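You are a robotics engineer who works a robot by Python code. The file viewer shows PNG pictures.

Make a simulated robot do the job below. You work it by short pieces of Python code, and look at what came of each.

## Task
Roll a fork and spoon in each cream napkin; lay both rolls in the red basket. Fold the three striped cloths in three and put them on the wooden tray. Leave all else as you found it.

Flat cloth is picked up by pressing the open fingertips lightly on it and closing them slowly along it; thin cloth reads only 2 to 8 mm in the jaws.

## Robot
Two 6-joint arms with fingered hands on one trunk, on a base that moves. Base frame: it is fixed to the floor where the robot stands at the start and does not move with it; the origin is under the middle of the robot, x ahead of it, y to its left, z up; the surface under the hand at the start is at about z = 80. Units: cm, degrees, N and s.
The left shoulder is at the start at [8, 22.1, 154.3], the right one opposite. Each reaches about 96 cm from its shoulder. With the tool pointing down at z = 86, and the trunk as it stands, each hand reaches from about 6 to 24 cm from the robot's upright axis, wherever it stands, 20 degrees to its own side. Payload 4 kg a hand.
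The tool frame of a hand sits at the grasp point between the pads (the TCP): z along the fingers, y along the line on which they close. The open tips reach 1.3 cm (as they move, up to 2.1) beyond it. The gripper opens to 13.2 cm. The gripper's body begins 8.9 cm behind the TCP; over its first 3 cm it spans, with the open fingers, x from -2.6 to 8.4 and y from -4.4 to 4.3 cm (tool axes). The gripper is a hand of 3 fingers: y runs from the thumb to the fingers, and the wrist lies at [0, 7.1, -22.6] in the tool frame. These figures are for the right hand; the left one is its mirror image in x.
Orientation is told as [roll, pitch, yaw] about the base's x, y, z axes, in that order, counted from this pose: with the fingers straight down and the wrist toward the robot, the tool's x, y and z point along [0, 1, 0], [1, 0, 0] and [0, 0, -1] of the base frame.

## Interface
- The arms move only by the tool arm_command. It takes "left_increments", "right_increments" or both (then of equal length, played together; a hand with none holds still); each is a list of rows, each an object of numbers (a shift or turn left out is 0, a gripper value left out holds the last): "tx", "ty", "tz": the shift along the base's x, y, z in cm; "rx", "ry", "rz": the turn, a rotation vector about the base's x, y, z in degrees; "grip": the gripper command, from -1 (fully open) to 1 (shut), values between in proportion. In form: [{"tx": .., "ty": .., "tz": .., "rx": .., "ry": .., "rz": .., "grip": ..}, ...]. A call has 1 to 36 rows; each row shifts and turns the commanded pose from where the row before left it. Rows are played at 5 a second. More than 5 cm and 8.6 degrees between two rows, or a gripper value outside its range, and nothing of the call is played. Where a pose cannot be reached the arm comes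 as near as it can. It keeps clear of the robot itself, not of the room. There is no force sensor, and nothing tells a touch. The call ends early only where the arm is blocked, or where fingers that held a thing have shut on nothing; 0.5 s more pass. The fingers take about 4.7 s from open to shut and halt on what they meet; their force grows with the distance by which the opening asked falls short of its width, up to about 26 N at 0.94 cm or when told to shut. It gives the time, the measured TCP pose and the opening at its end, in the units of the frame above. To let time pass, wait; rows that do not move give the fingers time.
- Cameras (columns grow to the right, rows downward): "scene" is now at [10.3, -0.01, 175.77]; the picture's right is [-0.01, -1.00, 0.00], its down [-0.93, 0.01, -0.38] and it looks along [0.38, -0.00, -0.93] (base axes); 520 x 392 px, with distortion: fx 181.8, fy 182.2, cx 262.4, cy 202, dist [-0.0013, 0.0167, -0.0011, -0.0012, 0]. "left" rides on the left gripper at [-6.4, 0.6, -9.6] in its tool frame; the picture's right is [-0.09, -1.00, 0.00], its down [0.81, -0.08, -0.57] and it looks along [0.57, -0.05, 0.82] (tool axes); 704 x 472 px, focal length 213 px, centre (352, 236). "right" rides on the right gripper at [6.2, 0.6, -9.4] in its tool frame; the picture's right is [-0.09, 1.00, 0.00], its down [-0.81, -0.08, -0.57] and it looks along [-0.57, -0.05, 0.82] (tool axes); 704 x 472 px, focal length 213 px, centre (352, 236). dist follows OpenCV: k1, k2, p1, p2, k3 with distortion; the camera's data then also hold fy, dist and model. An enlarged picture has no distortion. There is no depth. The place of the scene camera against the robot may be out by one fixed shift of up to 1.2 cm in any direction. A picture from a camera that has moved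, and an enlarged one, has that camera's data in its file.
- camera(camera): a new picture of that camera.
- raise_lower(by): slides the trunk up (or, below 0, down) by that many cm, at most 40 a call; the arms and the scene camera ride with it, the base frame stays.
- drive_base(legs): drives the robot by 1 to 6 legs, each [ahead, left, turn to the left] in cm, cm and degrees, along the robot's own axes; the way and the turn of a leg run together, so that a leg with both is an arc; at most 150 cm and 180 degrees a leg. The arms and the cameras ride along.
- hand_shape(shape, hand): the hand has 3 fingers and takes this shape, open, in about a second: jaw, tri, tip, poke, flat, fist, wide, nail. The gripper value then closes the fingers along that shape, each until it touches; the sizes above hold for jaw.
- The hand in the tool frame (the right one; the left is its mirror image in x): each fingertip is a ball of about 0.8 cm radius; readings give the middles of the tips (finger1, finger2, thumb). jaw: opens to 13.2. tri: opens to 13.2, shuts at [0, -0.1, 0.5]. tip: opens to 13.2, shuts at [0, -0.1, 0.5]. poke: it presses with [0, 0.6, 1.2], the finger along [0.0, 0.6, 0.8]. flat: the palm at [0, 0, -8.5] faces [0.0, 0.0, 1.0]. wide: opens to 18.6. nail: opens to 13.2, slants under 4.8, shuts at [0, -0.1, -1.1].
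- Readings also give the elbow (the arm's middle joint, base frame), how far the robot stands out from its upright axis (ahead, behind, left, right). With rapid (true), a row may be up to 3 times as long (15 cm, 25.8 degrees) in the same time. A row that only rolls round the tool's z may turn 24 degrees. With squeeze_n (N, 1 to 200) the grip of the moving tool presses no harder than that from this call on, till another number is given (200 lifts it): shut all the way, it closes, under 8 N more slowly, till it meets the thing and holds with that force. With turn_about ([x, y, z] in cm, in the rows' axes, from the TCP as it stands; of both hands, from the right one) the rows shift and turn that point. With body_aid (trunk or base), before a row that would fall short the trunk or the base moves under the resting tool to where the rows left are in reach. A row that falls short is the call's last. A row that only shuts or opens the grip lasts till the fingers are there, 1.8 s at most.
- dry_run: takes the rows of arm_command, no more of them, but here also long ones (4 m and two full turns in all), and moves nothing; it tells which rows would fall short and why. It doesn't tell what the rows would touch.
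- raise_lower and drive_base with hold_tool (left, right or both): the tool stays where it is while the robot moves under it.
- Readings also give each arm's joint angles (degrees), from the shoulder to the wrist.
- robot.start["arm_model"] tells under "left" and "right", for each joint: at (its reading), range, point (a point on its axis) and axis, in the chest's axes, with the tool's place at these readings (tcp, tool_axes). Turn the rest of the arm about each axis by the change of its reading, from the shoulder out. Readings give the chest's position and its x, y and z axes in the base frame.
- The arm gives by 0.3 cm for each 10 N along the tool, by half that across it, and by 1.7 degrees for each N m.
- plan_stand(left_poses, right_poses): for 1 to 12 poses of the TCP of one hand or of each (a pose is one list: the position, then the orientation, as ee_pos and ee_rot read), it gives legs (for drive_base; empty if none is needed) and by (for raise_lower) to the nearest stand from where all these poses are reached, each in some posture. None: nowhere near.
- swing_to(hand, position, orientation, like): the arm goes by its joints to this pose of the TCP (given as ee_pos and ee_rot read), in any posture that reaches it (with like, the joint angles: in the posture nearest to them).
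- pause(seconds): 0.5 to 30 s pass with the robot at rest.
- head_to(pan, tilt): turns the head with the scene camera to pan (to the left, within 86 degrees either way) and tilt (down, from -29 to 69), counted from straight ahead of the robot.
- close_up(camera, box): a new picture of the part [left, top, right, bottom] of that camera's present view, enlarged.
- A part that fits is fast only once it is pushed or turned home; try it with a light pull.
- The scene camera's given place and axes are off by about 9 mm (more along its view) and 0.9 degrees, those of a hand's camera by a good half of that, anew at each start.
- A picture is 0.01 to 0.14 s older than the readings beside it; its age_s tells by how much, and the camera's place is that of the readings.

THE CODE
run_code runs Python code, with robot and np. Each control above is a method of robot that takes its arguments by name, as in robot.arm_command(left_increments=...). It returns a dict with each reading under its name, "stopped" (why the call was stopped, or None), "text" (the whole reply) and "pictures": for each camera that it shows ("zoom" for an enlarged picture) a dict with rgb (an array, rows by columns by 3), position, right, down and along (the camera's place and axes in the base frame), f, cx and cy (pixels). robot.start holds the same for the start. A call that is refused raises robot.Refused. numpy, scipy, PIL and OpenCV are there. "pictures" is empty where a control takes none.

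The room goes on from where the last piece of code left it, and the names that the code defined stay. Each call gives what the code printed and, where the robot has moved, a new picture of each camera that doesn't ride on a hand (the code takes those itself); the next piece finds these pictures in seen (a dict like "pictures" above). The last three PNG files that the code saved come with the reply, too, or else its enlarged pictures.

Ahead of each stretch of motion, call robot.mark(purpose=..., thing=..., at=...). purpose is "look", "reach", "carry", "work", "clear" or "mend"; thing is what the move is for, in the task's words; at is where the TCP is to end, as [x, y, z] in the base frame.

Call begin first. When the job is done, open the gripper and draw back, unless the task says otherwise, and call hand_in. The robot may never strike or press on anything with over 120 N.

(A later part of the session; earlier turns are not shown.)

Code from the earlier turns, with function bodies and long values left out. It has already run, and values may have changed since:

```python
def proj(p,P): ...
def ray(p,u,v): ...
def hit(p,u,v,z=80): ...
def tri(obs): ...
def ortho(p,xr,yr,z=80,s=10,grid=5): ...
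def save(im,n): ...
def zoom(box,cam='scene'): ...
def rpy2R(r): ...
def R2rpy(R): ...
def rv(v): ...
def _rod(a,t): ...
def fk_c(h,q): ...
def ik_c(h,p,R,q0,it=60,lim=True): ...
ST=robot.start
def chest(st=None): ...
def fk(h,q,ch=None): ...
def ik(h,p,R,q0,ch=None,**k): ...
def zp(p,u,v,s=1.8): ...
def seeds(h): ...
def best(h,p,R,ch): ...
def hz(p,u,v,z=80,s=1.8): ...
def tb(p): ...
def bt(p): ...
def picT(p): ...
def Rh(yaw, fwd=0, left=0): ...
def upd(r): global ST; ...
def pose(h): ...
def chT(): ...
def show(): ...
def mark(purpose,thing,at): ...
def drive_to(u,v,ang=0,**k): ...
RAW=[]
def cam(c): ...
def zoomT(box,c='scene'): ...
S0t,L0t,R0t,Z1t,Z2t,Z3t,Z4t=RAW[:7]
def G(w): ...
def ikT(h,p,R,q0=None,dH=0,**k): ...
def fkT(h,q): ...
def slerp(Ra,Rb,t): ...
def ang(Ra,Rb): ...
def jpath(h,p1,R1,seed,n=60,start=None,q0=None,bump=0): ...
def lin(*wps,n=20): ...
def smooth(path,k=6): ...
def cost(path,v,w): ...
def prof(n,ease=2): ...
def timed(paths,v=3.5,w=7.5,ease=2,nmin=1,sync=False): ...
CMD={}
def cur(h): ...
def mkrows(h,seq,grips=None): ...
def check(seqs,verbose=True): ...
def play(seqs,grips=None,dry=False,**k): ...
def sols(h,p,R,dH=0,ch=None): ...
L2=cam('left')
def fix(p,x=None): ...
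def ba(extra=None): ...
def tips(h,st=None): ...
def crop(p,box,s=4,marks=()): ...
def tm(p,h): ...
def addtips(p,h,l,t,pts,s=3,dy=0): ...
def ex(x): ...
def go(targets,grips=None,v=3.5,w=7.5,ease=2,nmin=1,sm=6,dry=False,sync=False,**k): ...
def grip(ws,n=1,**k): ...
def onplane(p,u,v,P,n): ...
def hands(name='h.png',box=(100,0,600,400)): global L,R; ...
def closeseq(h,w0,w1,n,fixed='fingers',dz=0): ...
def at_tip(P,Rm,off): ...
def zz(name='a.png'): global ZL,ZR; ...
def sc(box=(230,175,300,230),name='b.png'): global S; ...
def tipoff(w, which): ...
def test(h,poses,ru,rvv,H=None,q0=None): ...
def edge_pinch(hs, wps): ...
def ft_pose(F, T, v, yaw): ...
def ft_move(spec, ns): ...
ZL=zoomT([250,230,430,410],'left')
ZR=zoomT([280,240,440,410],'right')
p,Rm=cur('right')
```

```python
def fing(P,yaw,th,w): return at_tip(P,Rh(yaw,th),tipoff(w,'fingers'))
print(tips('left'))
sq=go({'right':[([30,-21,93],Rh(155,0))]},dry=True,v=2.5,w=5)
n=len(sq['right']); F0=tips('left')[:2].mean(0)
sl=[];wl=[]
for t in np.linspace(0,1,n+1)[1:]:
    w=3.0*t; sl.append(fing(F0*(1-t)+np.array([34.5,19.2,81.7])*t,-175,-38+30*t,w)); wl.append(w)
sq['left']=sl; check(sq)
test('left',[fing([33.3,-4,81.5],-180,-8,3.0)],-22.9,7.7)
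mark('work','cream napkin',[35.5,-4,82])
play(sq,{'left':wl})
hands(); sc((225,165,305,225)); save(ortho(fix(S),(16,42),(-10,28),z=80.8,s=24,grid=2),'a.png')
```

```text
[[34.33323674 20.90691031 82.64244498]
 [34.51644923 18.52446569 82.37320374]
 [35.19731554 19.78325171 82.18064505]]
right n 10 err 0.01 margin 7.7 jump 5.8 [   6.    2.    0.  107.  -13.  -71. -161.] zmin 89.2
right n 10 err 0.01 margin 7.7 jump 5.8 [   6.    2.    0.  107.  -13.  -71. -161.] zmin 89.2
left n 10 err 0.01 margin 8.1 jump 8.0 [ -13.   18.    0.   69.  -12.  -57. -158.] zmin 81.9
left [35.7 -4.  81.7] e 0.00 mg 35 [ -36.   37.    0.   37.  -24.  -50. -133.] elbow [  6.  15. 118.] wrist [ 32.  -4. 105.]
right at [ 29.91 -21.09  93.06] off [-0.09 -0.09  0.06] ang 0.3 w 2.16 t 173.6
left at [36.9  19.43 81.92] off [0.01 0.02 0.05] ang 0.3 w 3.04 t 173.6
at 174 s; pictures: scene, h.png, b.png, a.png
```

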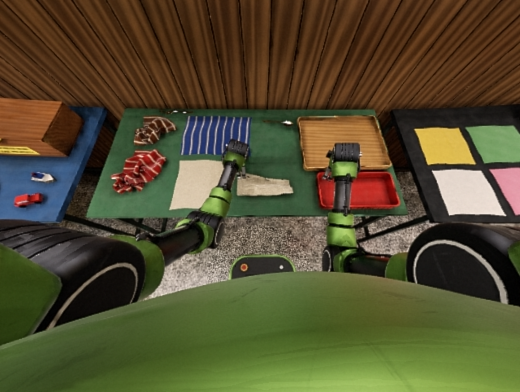

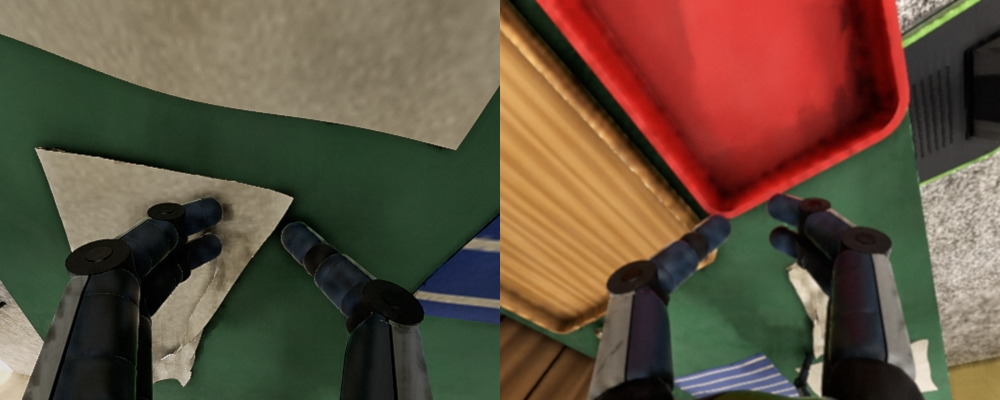

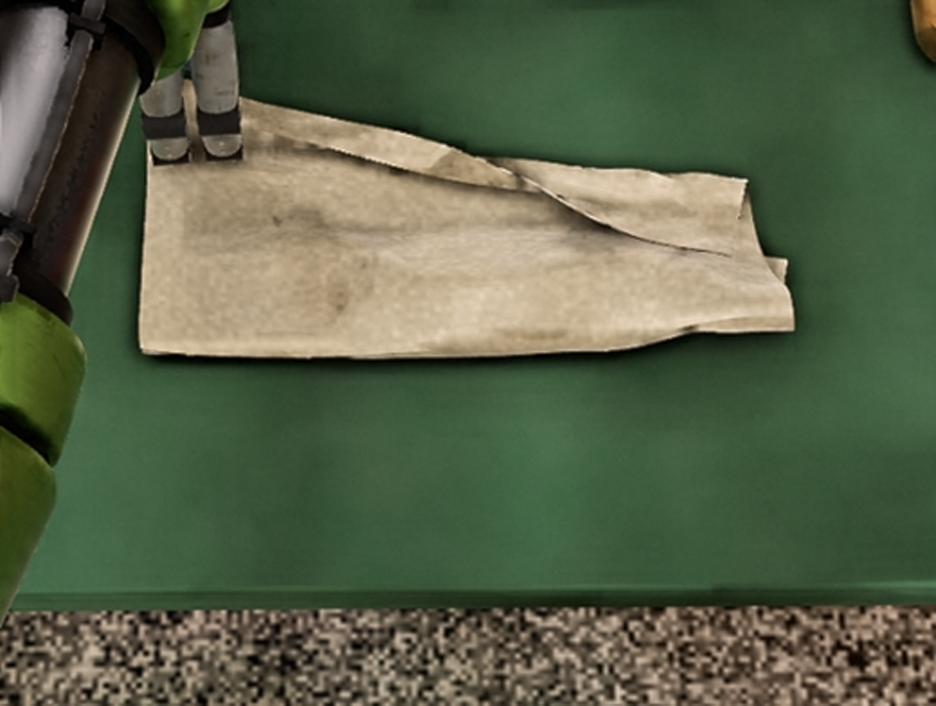

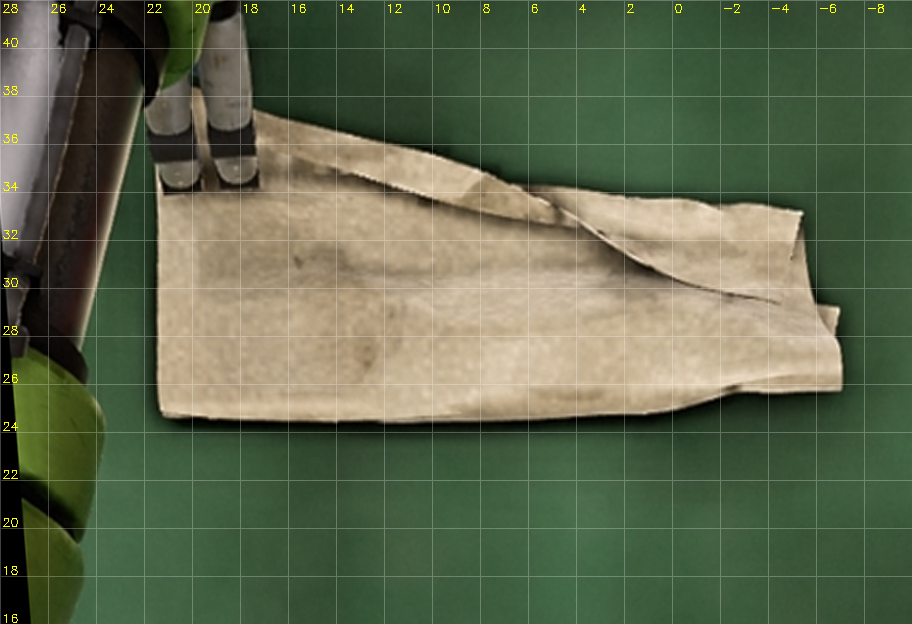

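```python
wp=[fing([34.2,13,81.45],-179,-6,3.0),fing([33.9,6,81.4],174,-6,3.0),fing([33.7,0,81.35],170,-6,3.0),fing([33.7,-4,81.35],170,-6,3.0),fing([35.5,-5,81.8],170,-6,3.0)]
go({'left':wp},v=1.3,ease=1,sm=4)
hands(); sc((225,165,305,225))
```

```text
left at [37.88 -5.48 82.05] off [ 0.02 -0.07 -0.01] ang 0.3 w 3.04 t 178.8
at 179 s; pictures: scene, h.png, b.png
```

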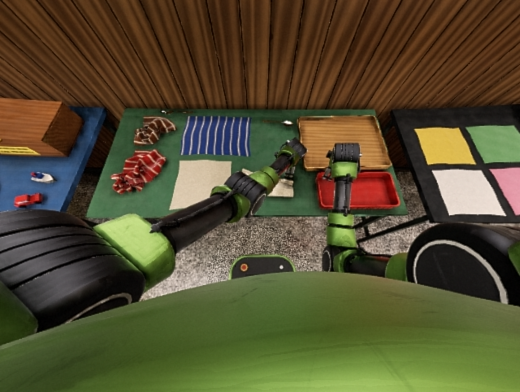

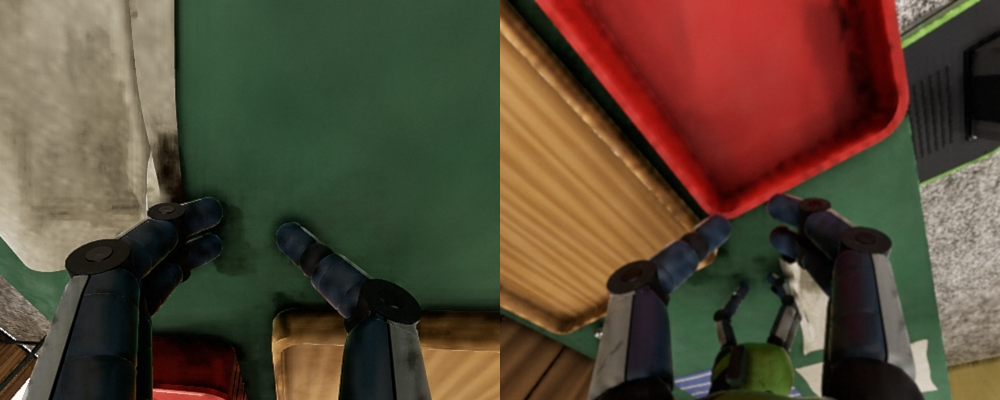

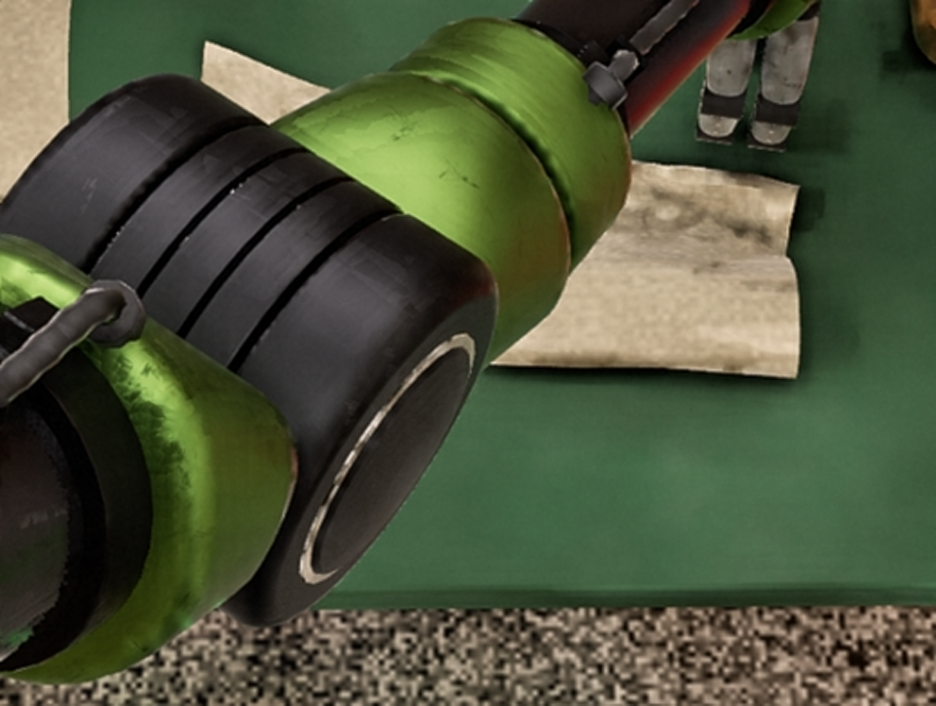

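```python
mark('clear','cream napkin',[28,29,90])
go({'left':[([37,-2,87],Rh(175,-3)),([32,16,91],Rh(-172,0)),([28,29,90],Rh(-160,0,-10))]},v=3,w=6)
hands(); sc((225,165,305,225)); save(ortho(fix(S),(16,42),(-10,28),z=80.8,s=24,grid=2),'a.png')
```

```text
left at [27.96 29.05 90.1 ] off [-0.04  0.05  0.1 ] ang 0.4 w 3.04 t 183.2
at 183 s; pictures: scene, h.png, b.png, a.png
```

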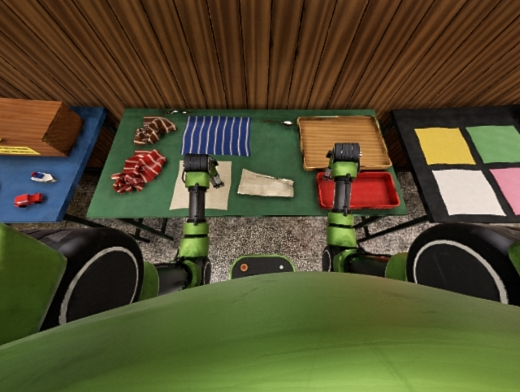

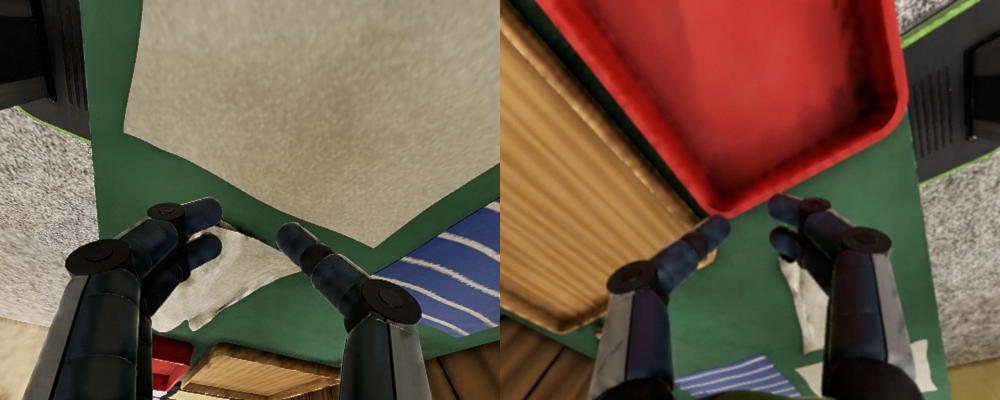

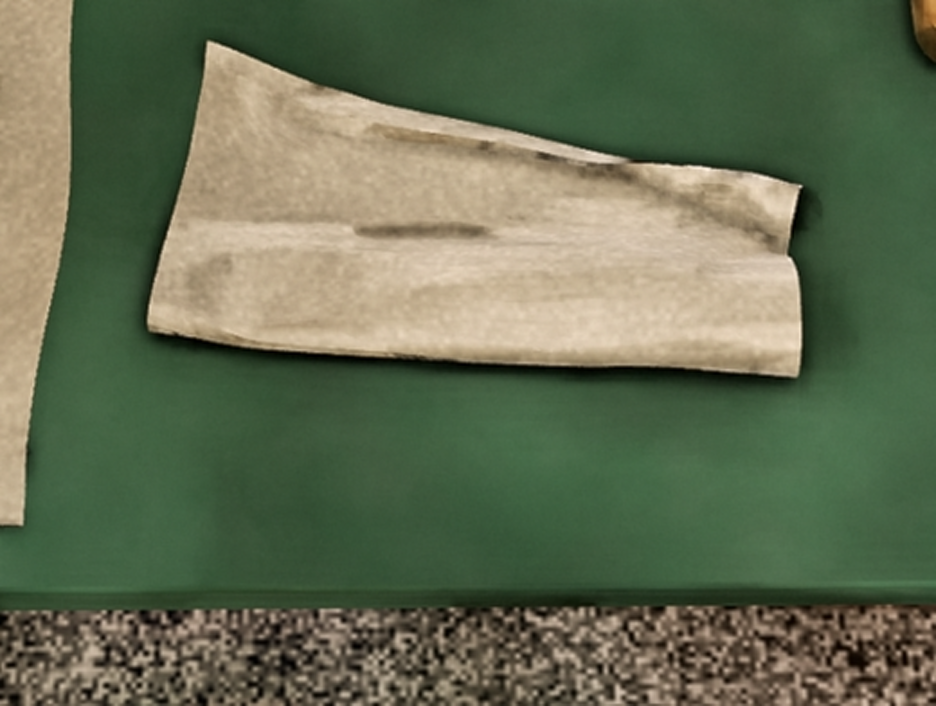

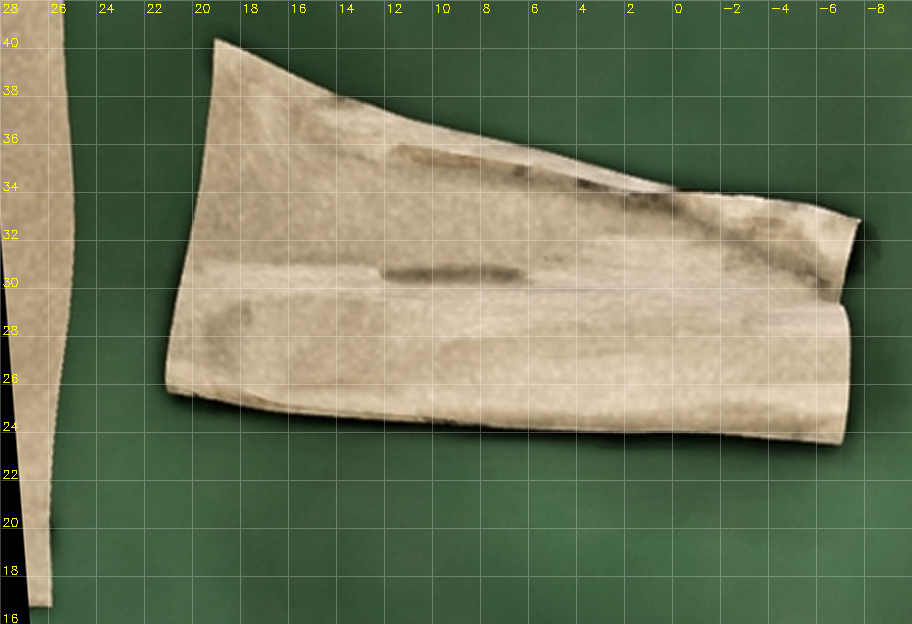

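```python
mark('reach','napkin roll',[27.4,6.2,81.6])
go({'right':[([28,-5,92],Rh(170)),([27.4,5,88],Rh(176)),([27.4,6.2,85],Rh(176)),([27.4,6.2,81.6],Rh(176))]},{'right':8.0},v=2.6,w=6)
print(tips('right')); hands('a.png')
ws=list(np.linspace(8,0,17)[1:])
play({'right':[cur('right')]*16},{'right':ws},squeeze_n=15)
print(tips('right'),ST['right_fingertips']); hands(); sc((225,165,305,225))
```

```text
right at [27.32  6.12 81.57] off [-0.08 -0.08 -0.03] ang 0.3 w 8.03 t 187.5
[[22.56074273  5.33244546 81.08763363]
 [22.62278539  7.65395029 81.11531107]
 [32.11431411  5.76711813 81.10845455]]
right at [27.31  6.15 81.58] off [-0.09 -0.05 -0.02] ang 0.4 w 1.08 t 192.1
[[26.45608296  5.02105092 81.32346084]
 [26.48755951  7.39447847 81.3305975 ]
 [27.99737323  6.02990197 81.58277506]] [[1.18, 0.78, 0.26], [-1.19, 0.91, 0.24], [0.07, -0.69, 0.0]]
at 192 s; pictures: scene, a.png, h.png, b.png
```

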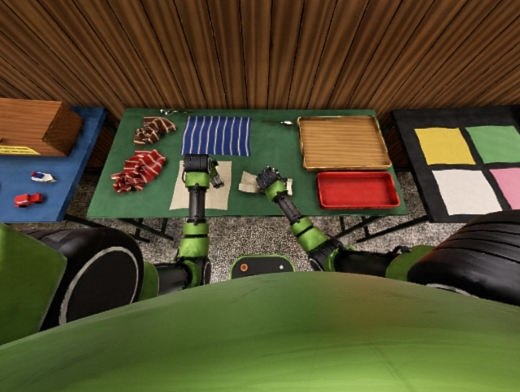

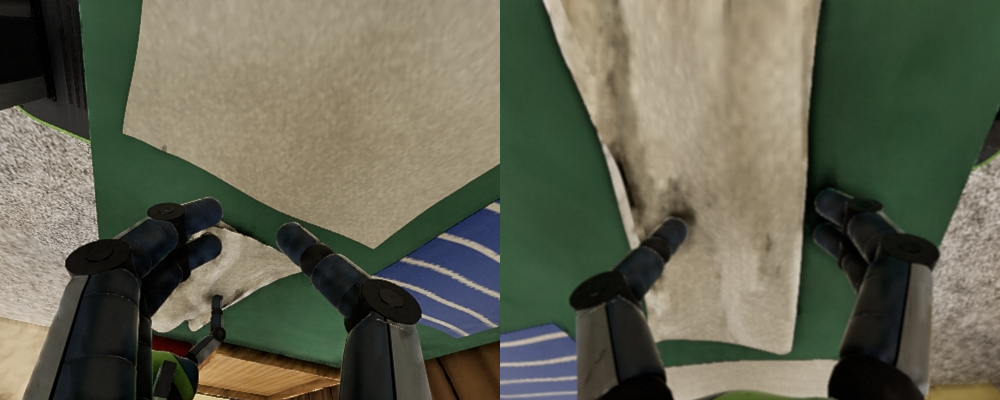

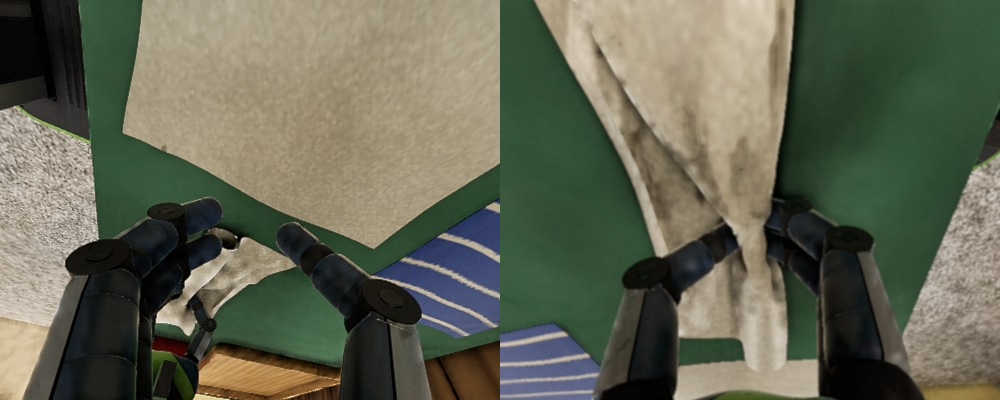

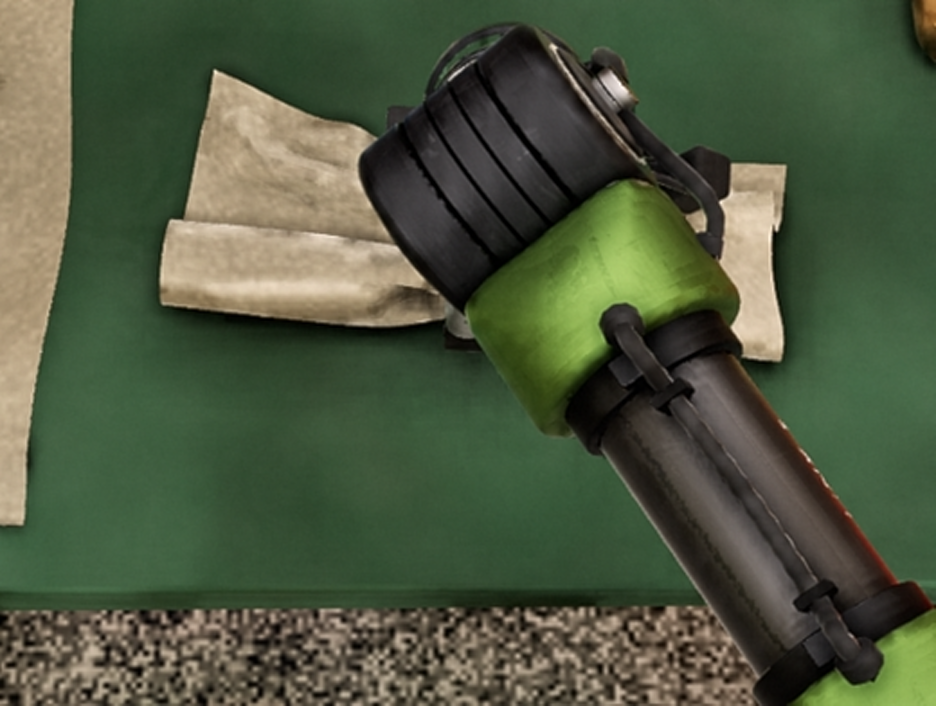

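```python
mark('work','napkin roll',[27.4,6.2,89])
go({'right':[([27.4,6.2,85],Rh(176))]},v=0.7,ease=1)
hands('a.png')
ZL=zoomT([220,200,440,380],'left'); save(ZL['rgb'],'h.png'); sc((225,165,305,225))
```

```text
right at [27.32  6.13 84.95] off [-0.08 -0.07 -0.05] ang 0.3 w 0.99 t 193.9
at 194 s; pictures: scene, a.png, h.png, b.png
```

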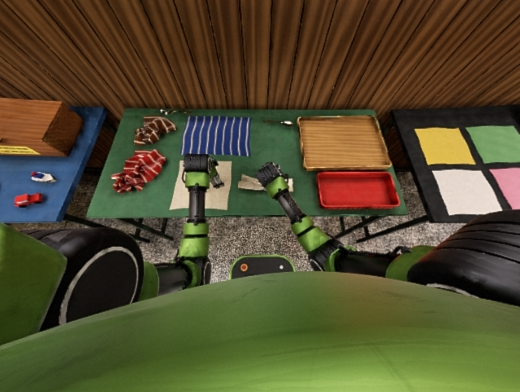

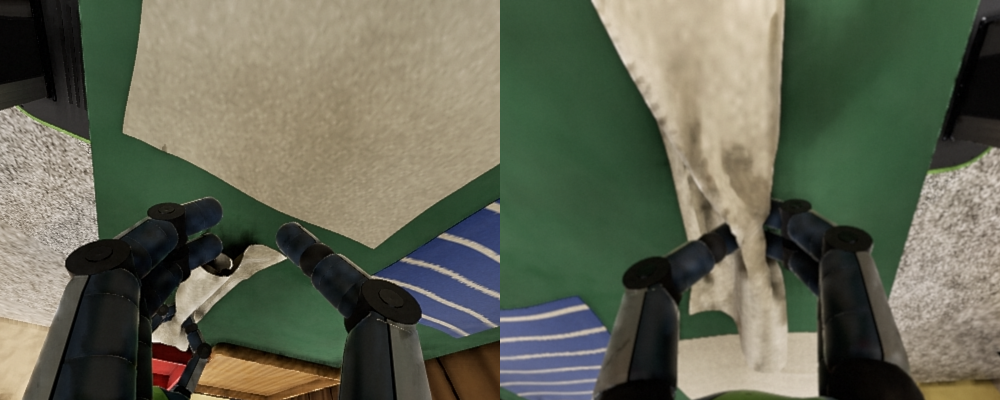

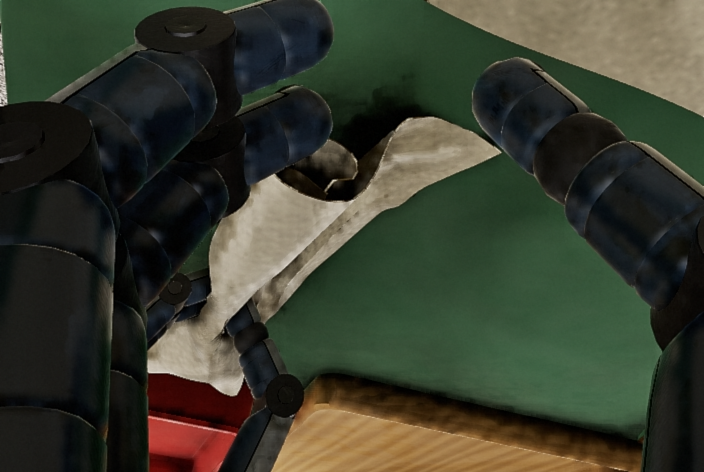

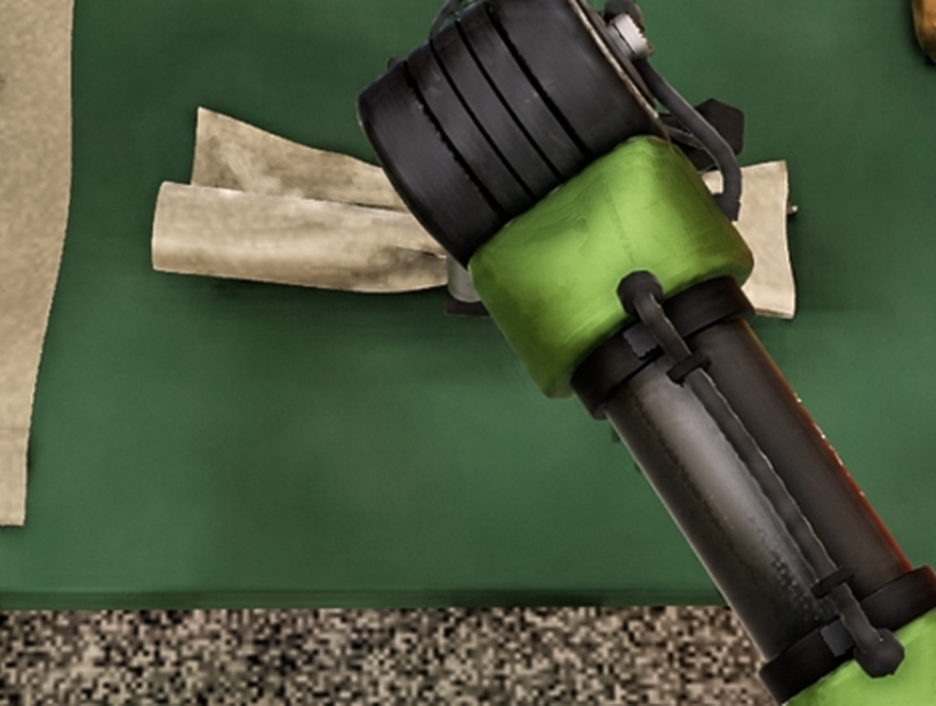

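```python
mark('carry','napkin roll',[30,-39,83])
go({'right':[([27.4,6.2,93],Rh(178))]},v=1.5,ease=1)
hands()
ZL=zoomT([220,260,440,440],'left'); save(ZL['rgb'],'a.png')
sc((295,110,405,215))
SB=S
```

```text
right at [27.28  6.09 92.95] off [-0.12 -0.11 -0.05] ang 0.2 w 0.99 t 195.8
at 196 s; pictures: scene, h.png, a.png, b.png
```

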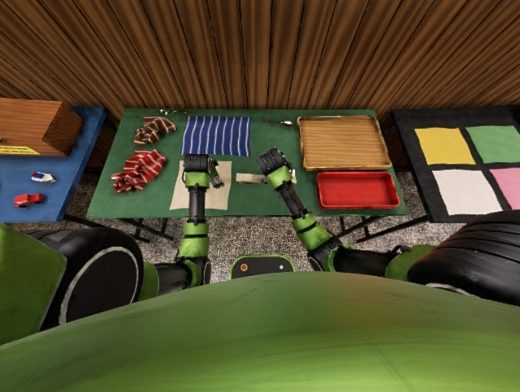

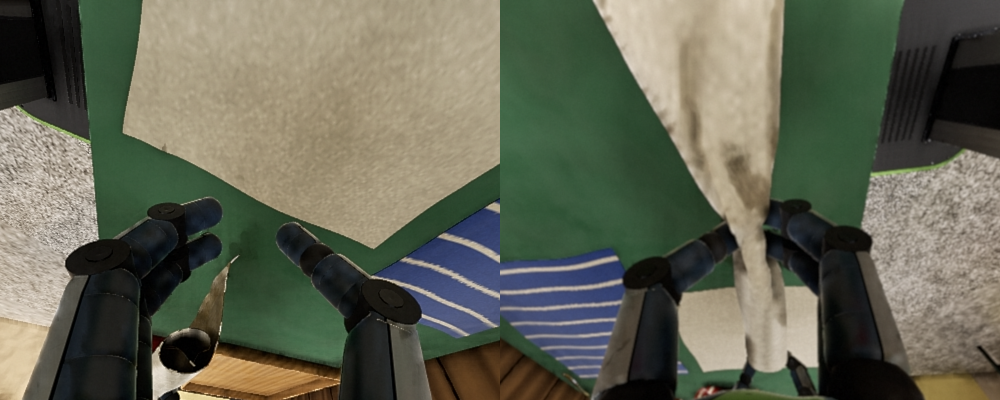

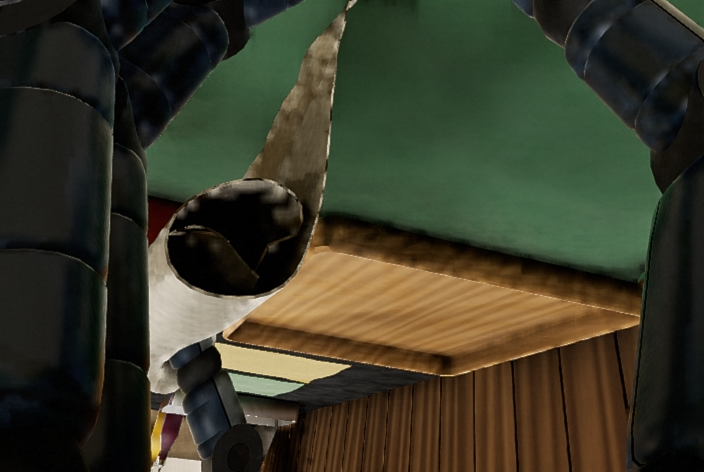

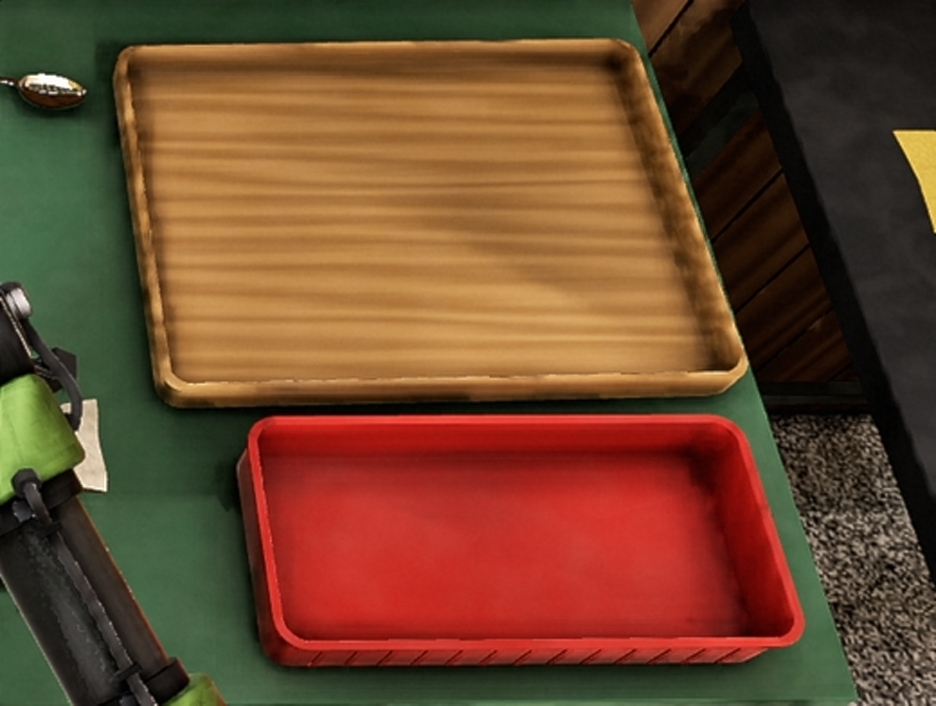

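```python
drive_to(-19,-35); CMD.clear(); show()
sc((205,110,315,215)); hands()
save(np.hstack([ortho(fix(SB),(12,42),(-62,-14),z=85,s=11,grid=2),ortho(fix(S),(12,42),(-62,-14),z=85,s=11,grid=2)]),'a.png')
```

```text
left [ 31.85 -15.15  90.07] [   9.4   -3.  -161.1] w 3.04 jaw q [0.8, -3.2, 0.0, 108.1, -4.7, -67.1, -157.2]
right [ 30.88 -38.06  93.01] [  0.2   0.1 177.1] w 0.99 jaw q [-30.7, 4.5, 0.0, 104.3, -21.5, -74.7, -147.9]
robot [-19.05 -36.  ] -0.6 H 145.26 t 225.7
at 226 s; pictures: scene, b.png, h.png, a.png
```

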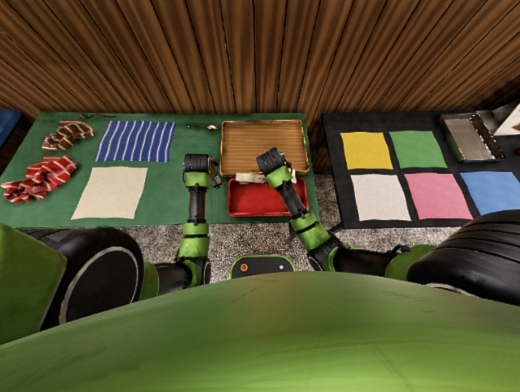

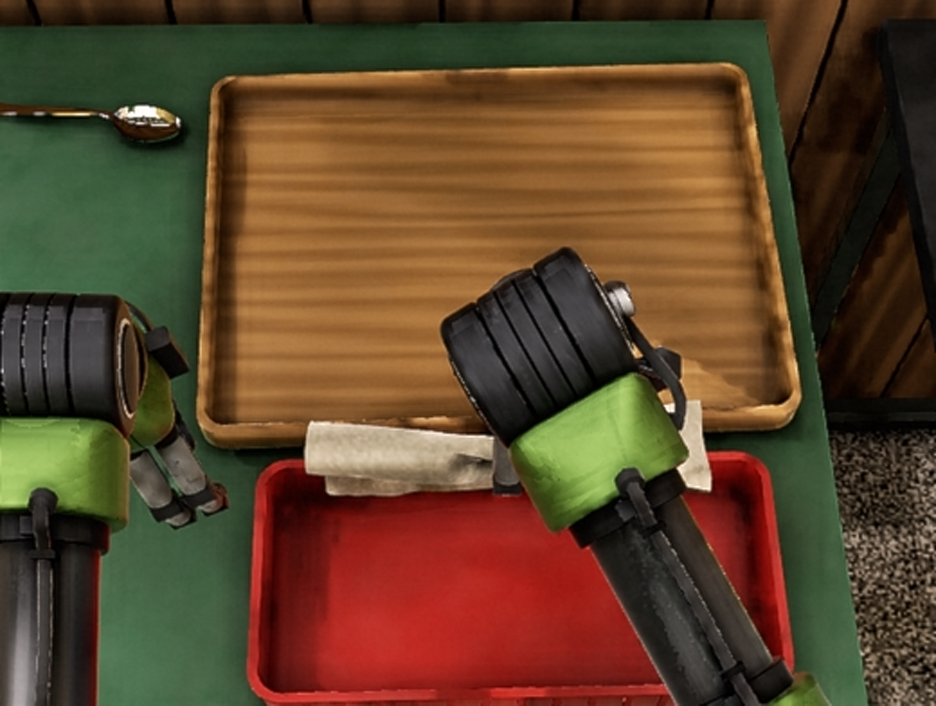

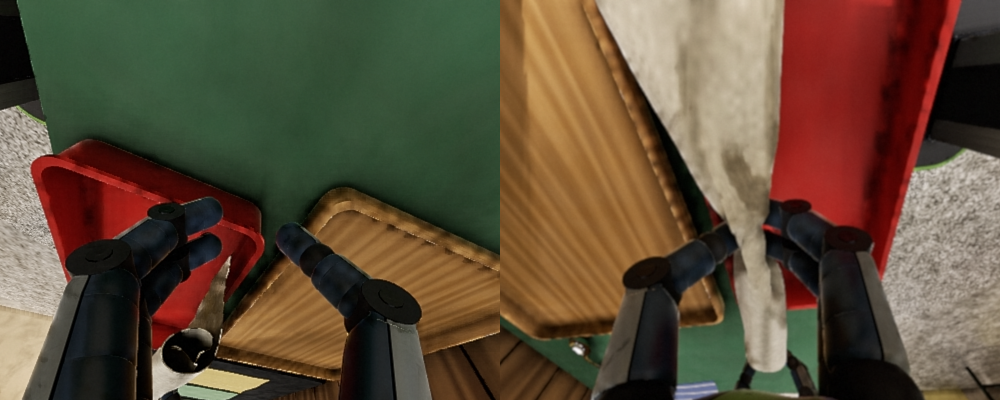

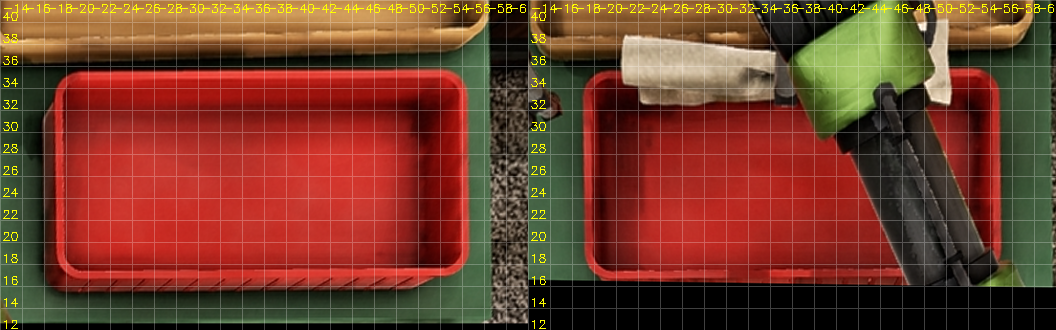

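```python
mark('carry','napkin roll',[29.3,-38.6,82])
go({'right':[([24,-38.6,92.5],Rh(180,0)),([22.3,-38.6,89.5],Rh(180,0))]},v=1.3,ease=1)
go({'right':[([25.8,-38.6,85],Rh(180,6)),([29.3,-38.6,82.2],Rh(180,10))]},v=0.9,ease=1)
hands(); sc((230,165,315,228))
ZL=zoomT([150,180,400,400],'left'); save(ZL['rgb'],'a.png')
```

```text
right at [ 22.26 -38.52  89.49] off [-0.04  0.08 -0.01] ang 0.4 w 0.99 t 228.1
right at [ 29.28 -38.51  82.28] off [-0.02  0.09  0.08] ang 0.1 w 0.74 t 231.0
at 231 s; pictures: scene, h.png, b.png, a.png
```

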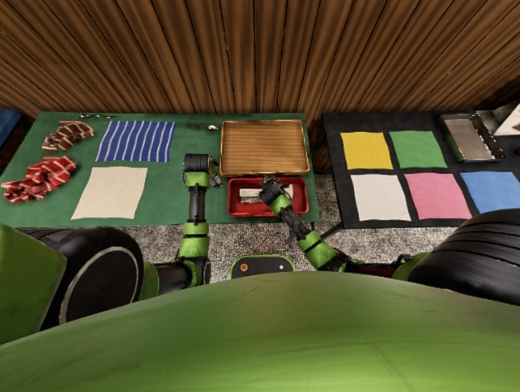

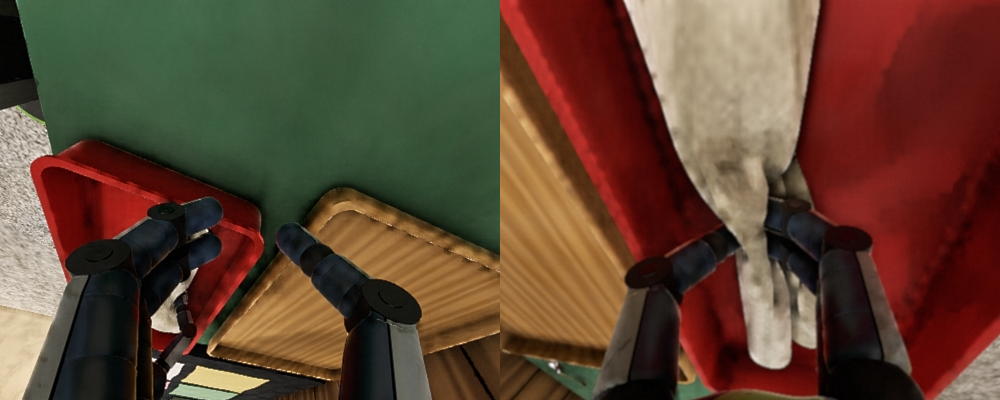

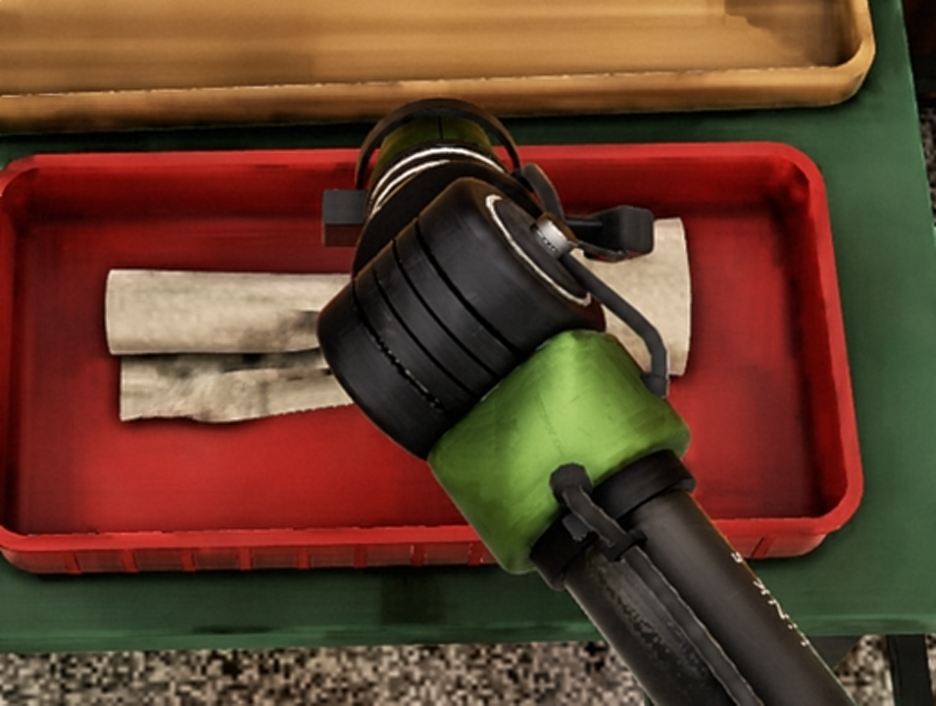

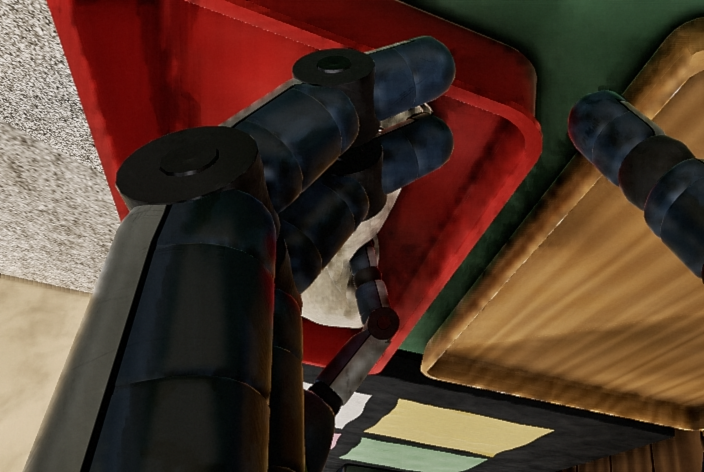

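```python
go({'right':[([28.5,-38.6,82.3],Rh(180,24))]},v=0.5,w=3.5,ease=1)
mark('clear','napkin roll',[26,-38.6,92])
p,Rm=cur('right')
play({'right':[(p+np.array([-0.03,0,0.115])*(i+1),Rm) for i in range(8)]},{'right':list(np.linspace(1,4.4,8))},squeeze_n=200)
hands('a.png')
go({'right':[([27.5,-38.6,86],Rh(180,18)),([25,-41,93],Rh(174,5))]},v=1.2,ease=1)
hands(); sc((230,165,315,228))
```

```text
right at [ 28.43 -38.5   82.34] off [-0.07  0.1   0.04] ang 0.2 w 0.74 t 232.5
right at [ 28.21 -38.55  83.23] off [-0.05  0.05  0.01] ang 0.2 w 4.26 t 234.5
right at [ 24.95 -40.93  93.01] off [-0.05  0.07  0.01] ang 0.2 w 4.28 t 237.0
at 237 s; pictures: scene, a.png, h.png, b.png
```

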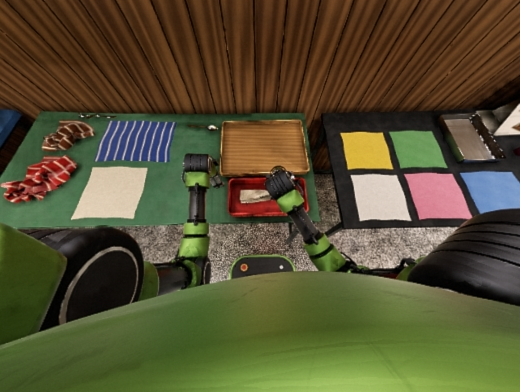

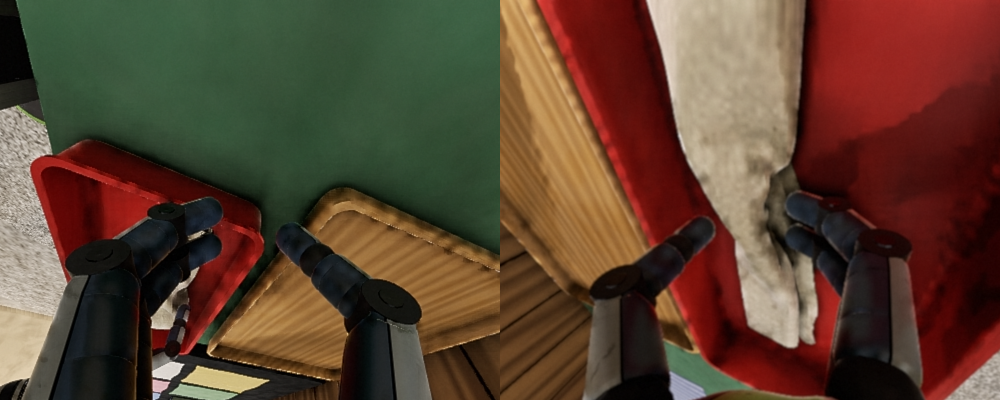

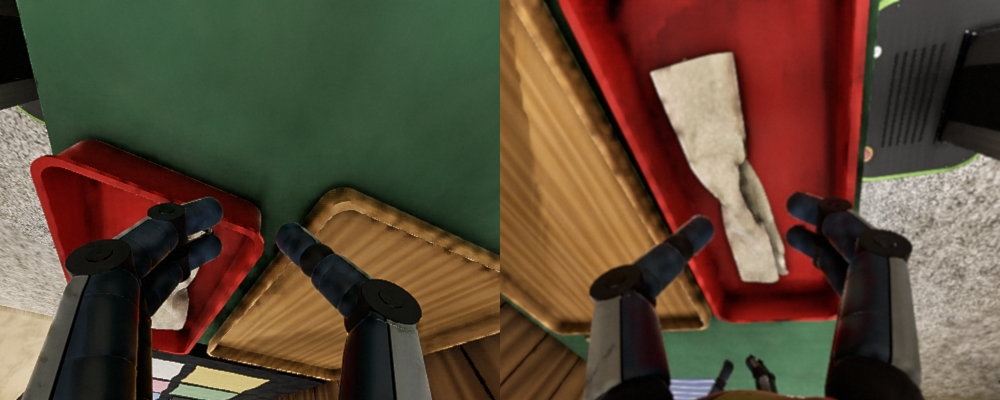

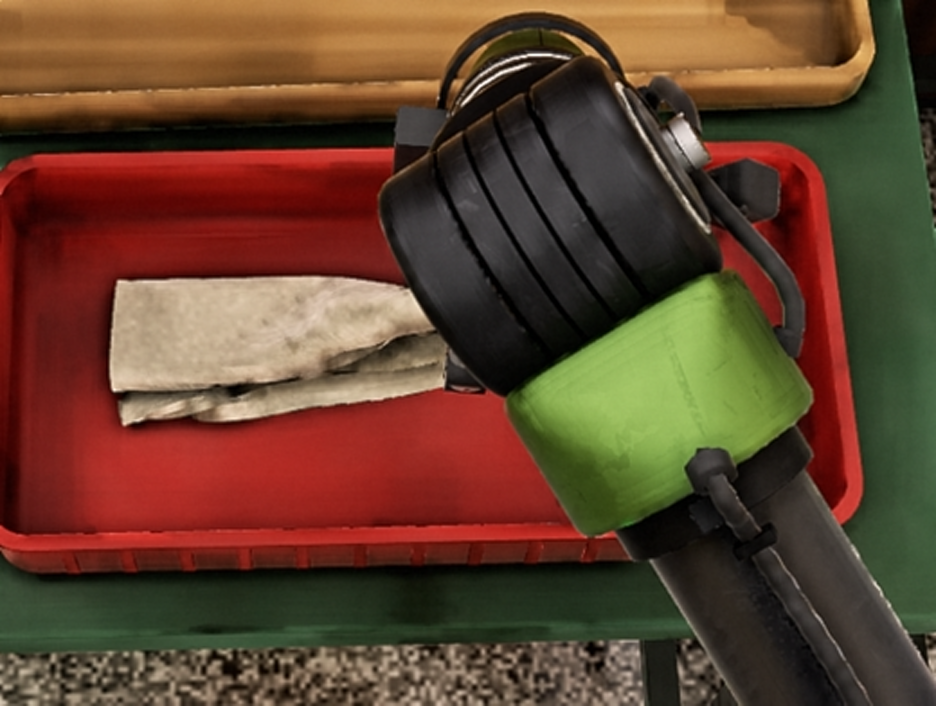

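```python
for p in (Z1t,):
    q=fix(p); print('fork2',np.round(hz(q,308,165,81.5),1),np.round(hz(q,395,190,81.4),1),np.round(hz(q,530,237,80.4),1),'back edge',np.round(hz(q,290,130,80.1),1),np.round(hz(q,930,336,80.1),1))
print(tri([zp(fix(Z1t),530,237),(fix(L2),634,206)]))
for ru,rvv,H in ((-2,15,138),(0,16,140),(-4,14,136)):
    print(ru,rvv,H)
    test('right',[([72.2,-1.4,80.2],Rh(172)),([72.2,-1.4,88],Rh(172)),([45,20,88],Rh(176)),([25.5,39,88],Rh(180)),([25.5,39,80.6],Rh(180))],ru,rvv,H)
for ru,rvv,H in ((3,50,130),(3,50,134),(0,50,128)):
    print(ru,rvv,H)
    test('left',[([81.3,62,80.2],Rh(180,20)),([77,62,80.2],Rh(180,0)),([25.5,40,88],Rh(180)),([25.5,40,81],Rh(180))],ru,rvv,H)
```

```text
fork2 [79.4 71.  81.5] [79.9 63.1 81.4] [80.5 51.1 80.4] back edge [83.3 75.3 80.1] [84.  17.2 80.1]
(array([80.70092463, 51.28542923, 80.14519167]), [0.05619232677801124, 0.05619232677800945])
-2 15 138
right [72.2 -1.4 80.2] e 0.00 mg 13 [  -6.   38.    0.   44.  -13.  -44. -159.] elbow [ 32.  -4. 111.] wrist [ 65.  -0. 103.]
right [72.2 -1.4 88. ] e 0.00 mg 9 [  -6.   36.    0.   61.  -11.  -59. -163.] elbow [ 31.  -4. 110.] wrist [ 65.  -0. 111.]
right [45 20 88] e 0.00 mg 33 [ -41.    8.    0.  103.  -27.  -82. -138.] elbow [ 13.  -1. 101.] wrist [ 38.  20. 111.]
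right [25.5 39.  88. ] e 0.00 mg 20 [ -75.   16.    0.   92.  -38.  -95. -113.] elbow [ 10.   7. 103.] wrist [ 18.  39. 111.]
right [25.5 39.  80.6] e 0.01 mg 29 [ -75.   15.    0.   82.  -38.  -86. -106.] elbow [ 10.   6. 103.] wrist [ 18.  39. 103.]
0 16 140
right [72.2 -1.4 80.2] e 0.01 mg 12 [  -6.   34.    0.   48.  -13.  -44. -160.] elbow [ 32.  -4. 111.] wrist [ 65.  -0. 103.]
right [72.2 -1.4 88. ] e 0.00 mg 8 [  -6.   32.    0.   65.  -10.  -58. -164.] elbow [ 31.  -4. 110.] wrist [ 65.  -0. 111.]
right [45 20 88] e 0.00 mg 35 [ -42.    4.    0.  105.  -28.  -80. -137.] elbow [ 13.  -2. 103.] wrist [ 38.  20. 111.]
right [25.5 39.  88. ] e 0.00 mg 20 [ -77.   13.    0.   93.  -39.  -95. -110.] elbow [ 11.   6. 104.] wrist [ 18.  39. 111.]
right [25.5 39.  80.6] e 0.01 mg 30 [ -77.   13.    0.   82.  -39.  -85. -103.] elbow [ 11.   5. 104.] wrist [ 18.  39. 103.]
-4 14 136
right [72.2 -1.4 80.2] e 0.00 mg 14 [  -7.   43.    0.   39.  -14.  -44. -158.] elbow [ 32.  -5. 111.] wrist [ 65.  -0. 103.]
right [72.2 -1.4 88. ] e 0.00 mg 10 [  -7.   41.    0.   56.  -11.  -59. -162.] elbow [ 31.  -5. 110.] wrist [ 65.  -0. 111.]
right [45 20 88] e 0.00 mg 31 [ -40.   12.    0.  102.  -27.  -84. -140.] elbow [ 13.  -1. 100.] wrist [ 38.  20. 111.]
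right [25.5 39.  88. ] e 0.00 mg 19 [ -73.   19.    0.   92.  -38.  -96. -116.] elbow [  9.   7. 102.] wrist [ 18.  39. 111.]
right [25.5 39.  80.6] e 0.01 mg 29 [ -73.   18.    0.   82.  -38.  -86. -109.] elbow [  8.   6. 101.] wrist [ 18.  39. 103.]
3 50 130
left [81.3 62.  80.2] e 0.00 mg 9 [ -10.   31.    0.   64.  -15.  -36. -163.] elbow [ 33.  68. 100.] wrist [67. 62. 99.]
left [77.  62.  80.2] e 0.00 mg 3 [ -10.   36.    0.   61.   -7.  -58. -169.] elbow [ 36.  68. 102.] wrist [ 70.  62. 103.]
left [25.5 40.  88. ] e 0.00 mg 4 [ -77.   -0.    0.  128.  -42. -111. -125.] elbow [12. 69. 93.] wrist [ 18.  40. 111.]
left [25.5 40.  81. ] e 0.01 mg 14 [ -77.   -5.    0.  121.  -40. -101. -116.] elbow [11. 72. 92.] wrist [ 18.  40. 104.]
3 50 134
left [81.3 62.  80.2] e 0.01 mg 13 [ -10.   31.    0.   56.  -18.  -29. -159.] elbow [ 33.  68. 104.] wrist [67. 62. 99.]
left [77.  62.  80.2] e 0.00 mg 5 [ -10.   37.    0.   53.   -8.  -51. -167.] elbow [ 36.  68. 106.] wrist [ 70.  62. 103.]
left [25.5 40.  88. ] e 0.01 mg 10 [ -77.   -3.    0.  124.  -40. -105. -119.] elbow [11. 71. 96.] wrist [ 18.  40. 111.]
left [25.5 40.  81. ] e 0.01 mg 19 [ -77.   -7.    0.  115.  -39.  -96. -112.] elbow [11. 73. 96.] wrist [ 18.  40. 104.]
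0 50 128
left [81.3 62.  80.2] e 0.01 mg 9 [ -10.   36.    0.   58.  -14.  -35. -163.] elbow [ 33.  68. 100.] wrist [67. 62. 99.]
left [77.  62.  80.2] e 0.00 mg 3 [  -9.   43.    0.   52.   -7.  -56. -169.] elbow [ 36.  68. 103.] wrist [ 70.  62. 103.]
left [25.5 40.  88. ] e 0.01 mg 4 [ -72.    3.    0.  129.  -41. -111. -130.] elbow [10. 67. 91.] wrist [ 18.  40. 111.]
left [25.5 40.  81. ] e 0.01 mg 14 [ -72.   -3.    0.  122.  -38. -101. -122.] elbow [ 9. 70. 90.] wrist [ 18.  40. 104.]
at 237 s; pictures: none, as the robot has not moved
```

```python
SF=cam('scene')
sc((270,205,380,285),'a.png')
q=fix(S); 
save(ortho(fix(SF),(-20,60),(-110,20),z=2,s=7,grid=10),'b.png')
big=[p for p in RAW if p['cam']=='left' and abs(p['st']['t']-138.8)<0.3]
save(ortho(fix(SF),(10,90),(-70,95),z=80.1,s=6,grid=10),'c.png')
```

```text
at 237 s; pictures: a.png, b.png, c.png
```

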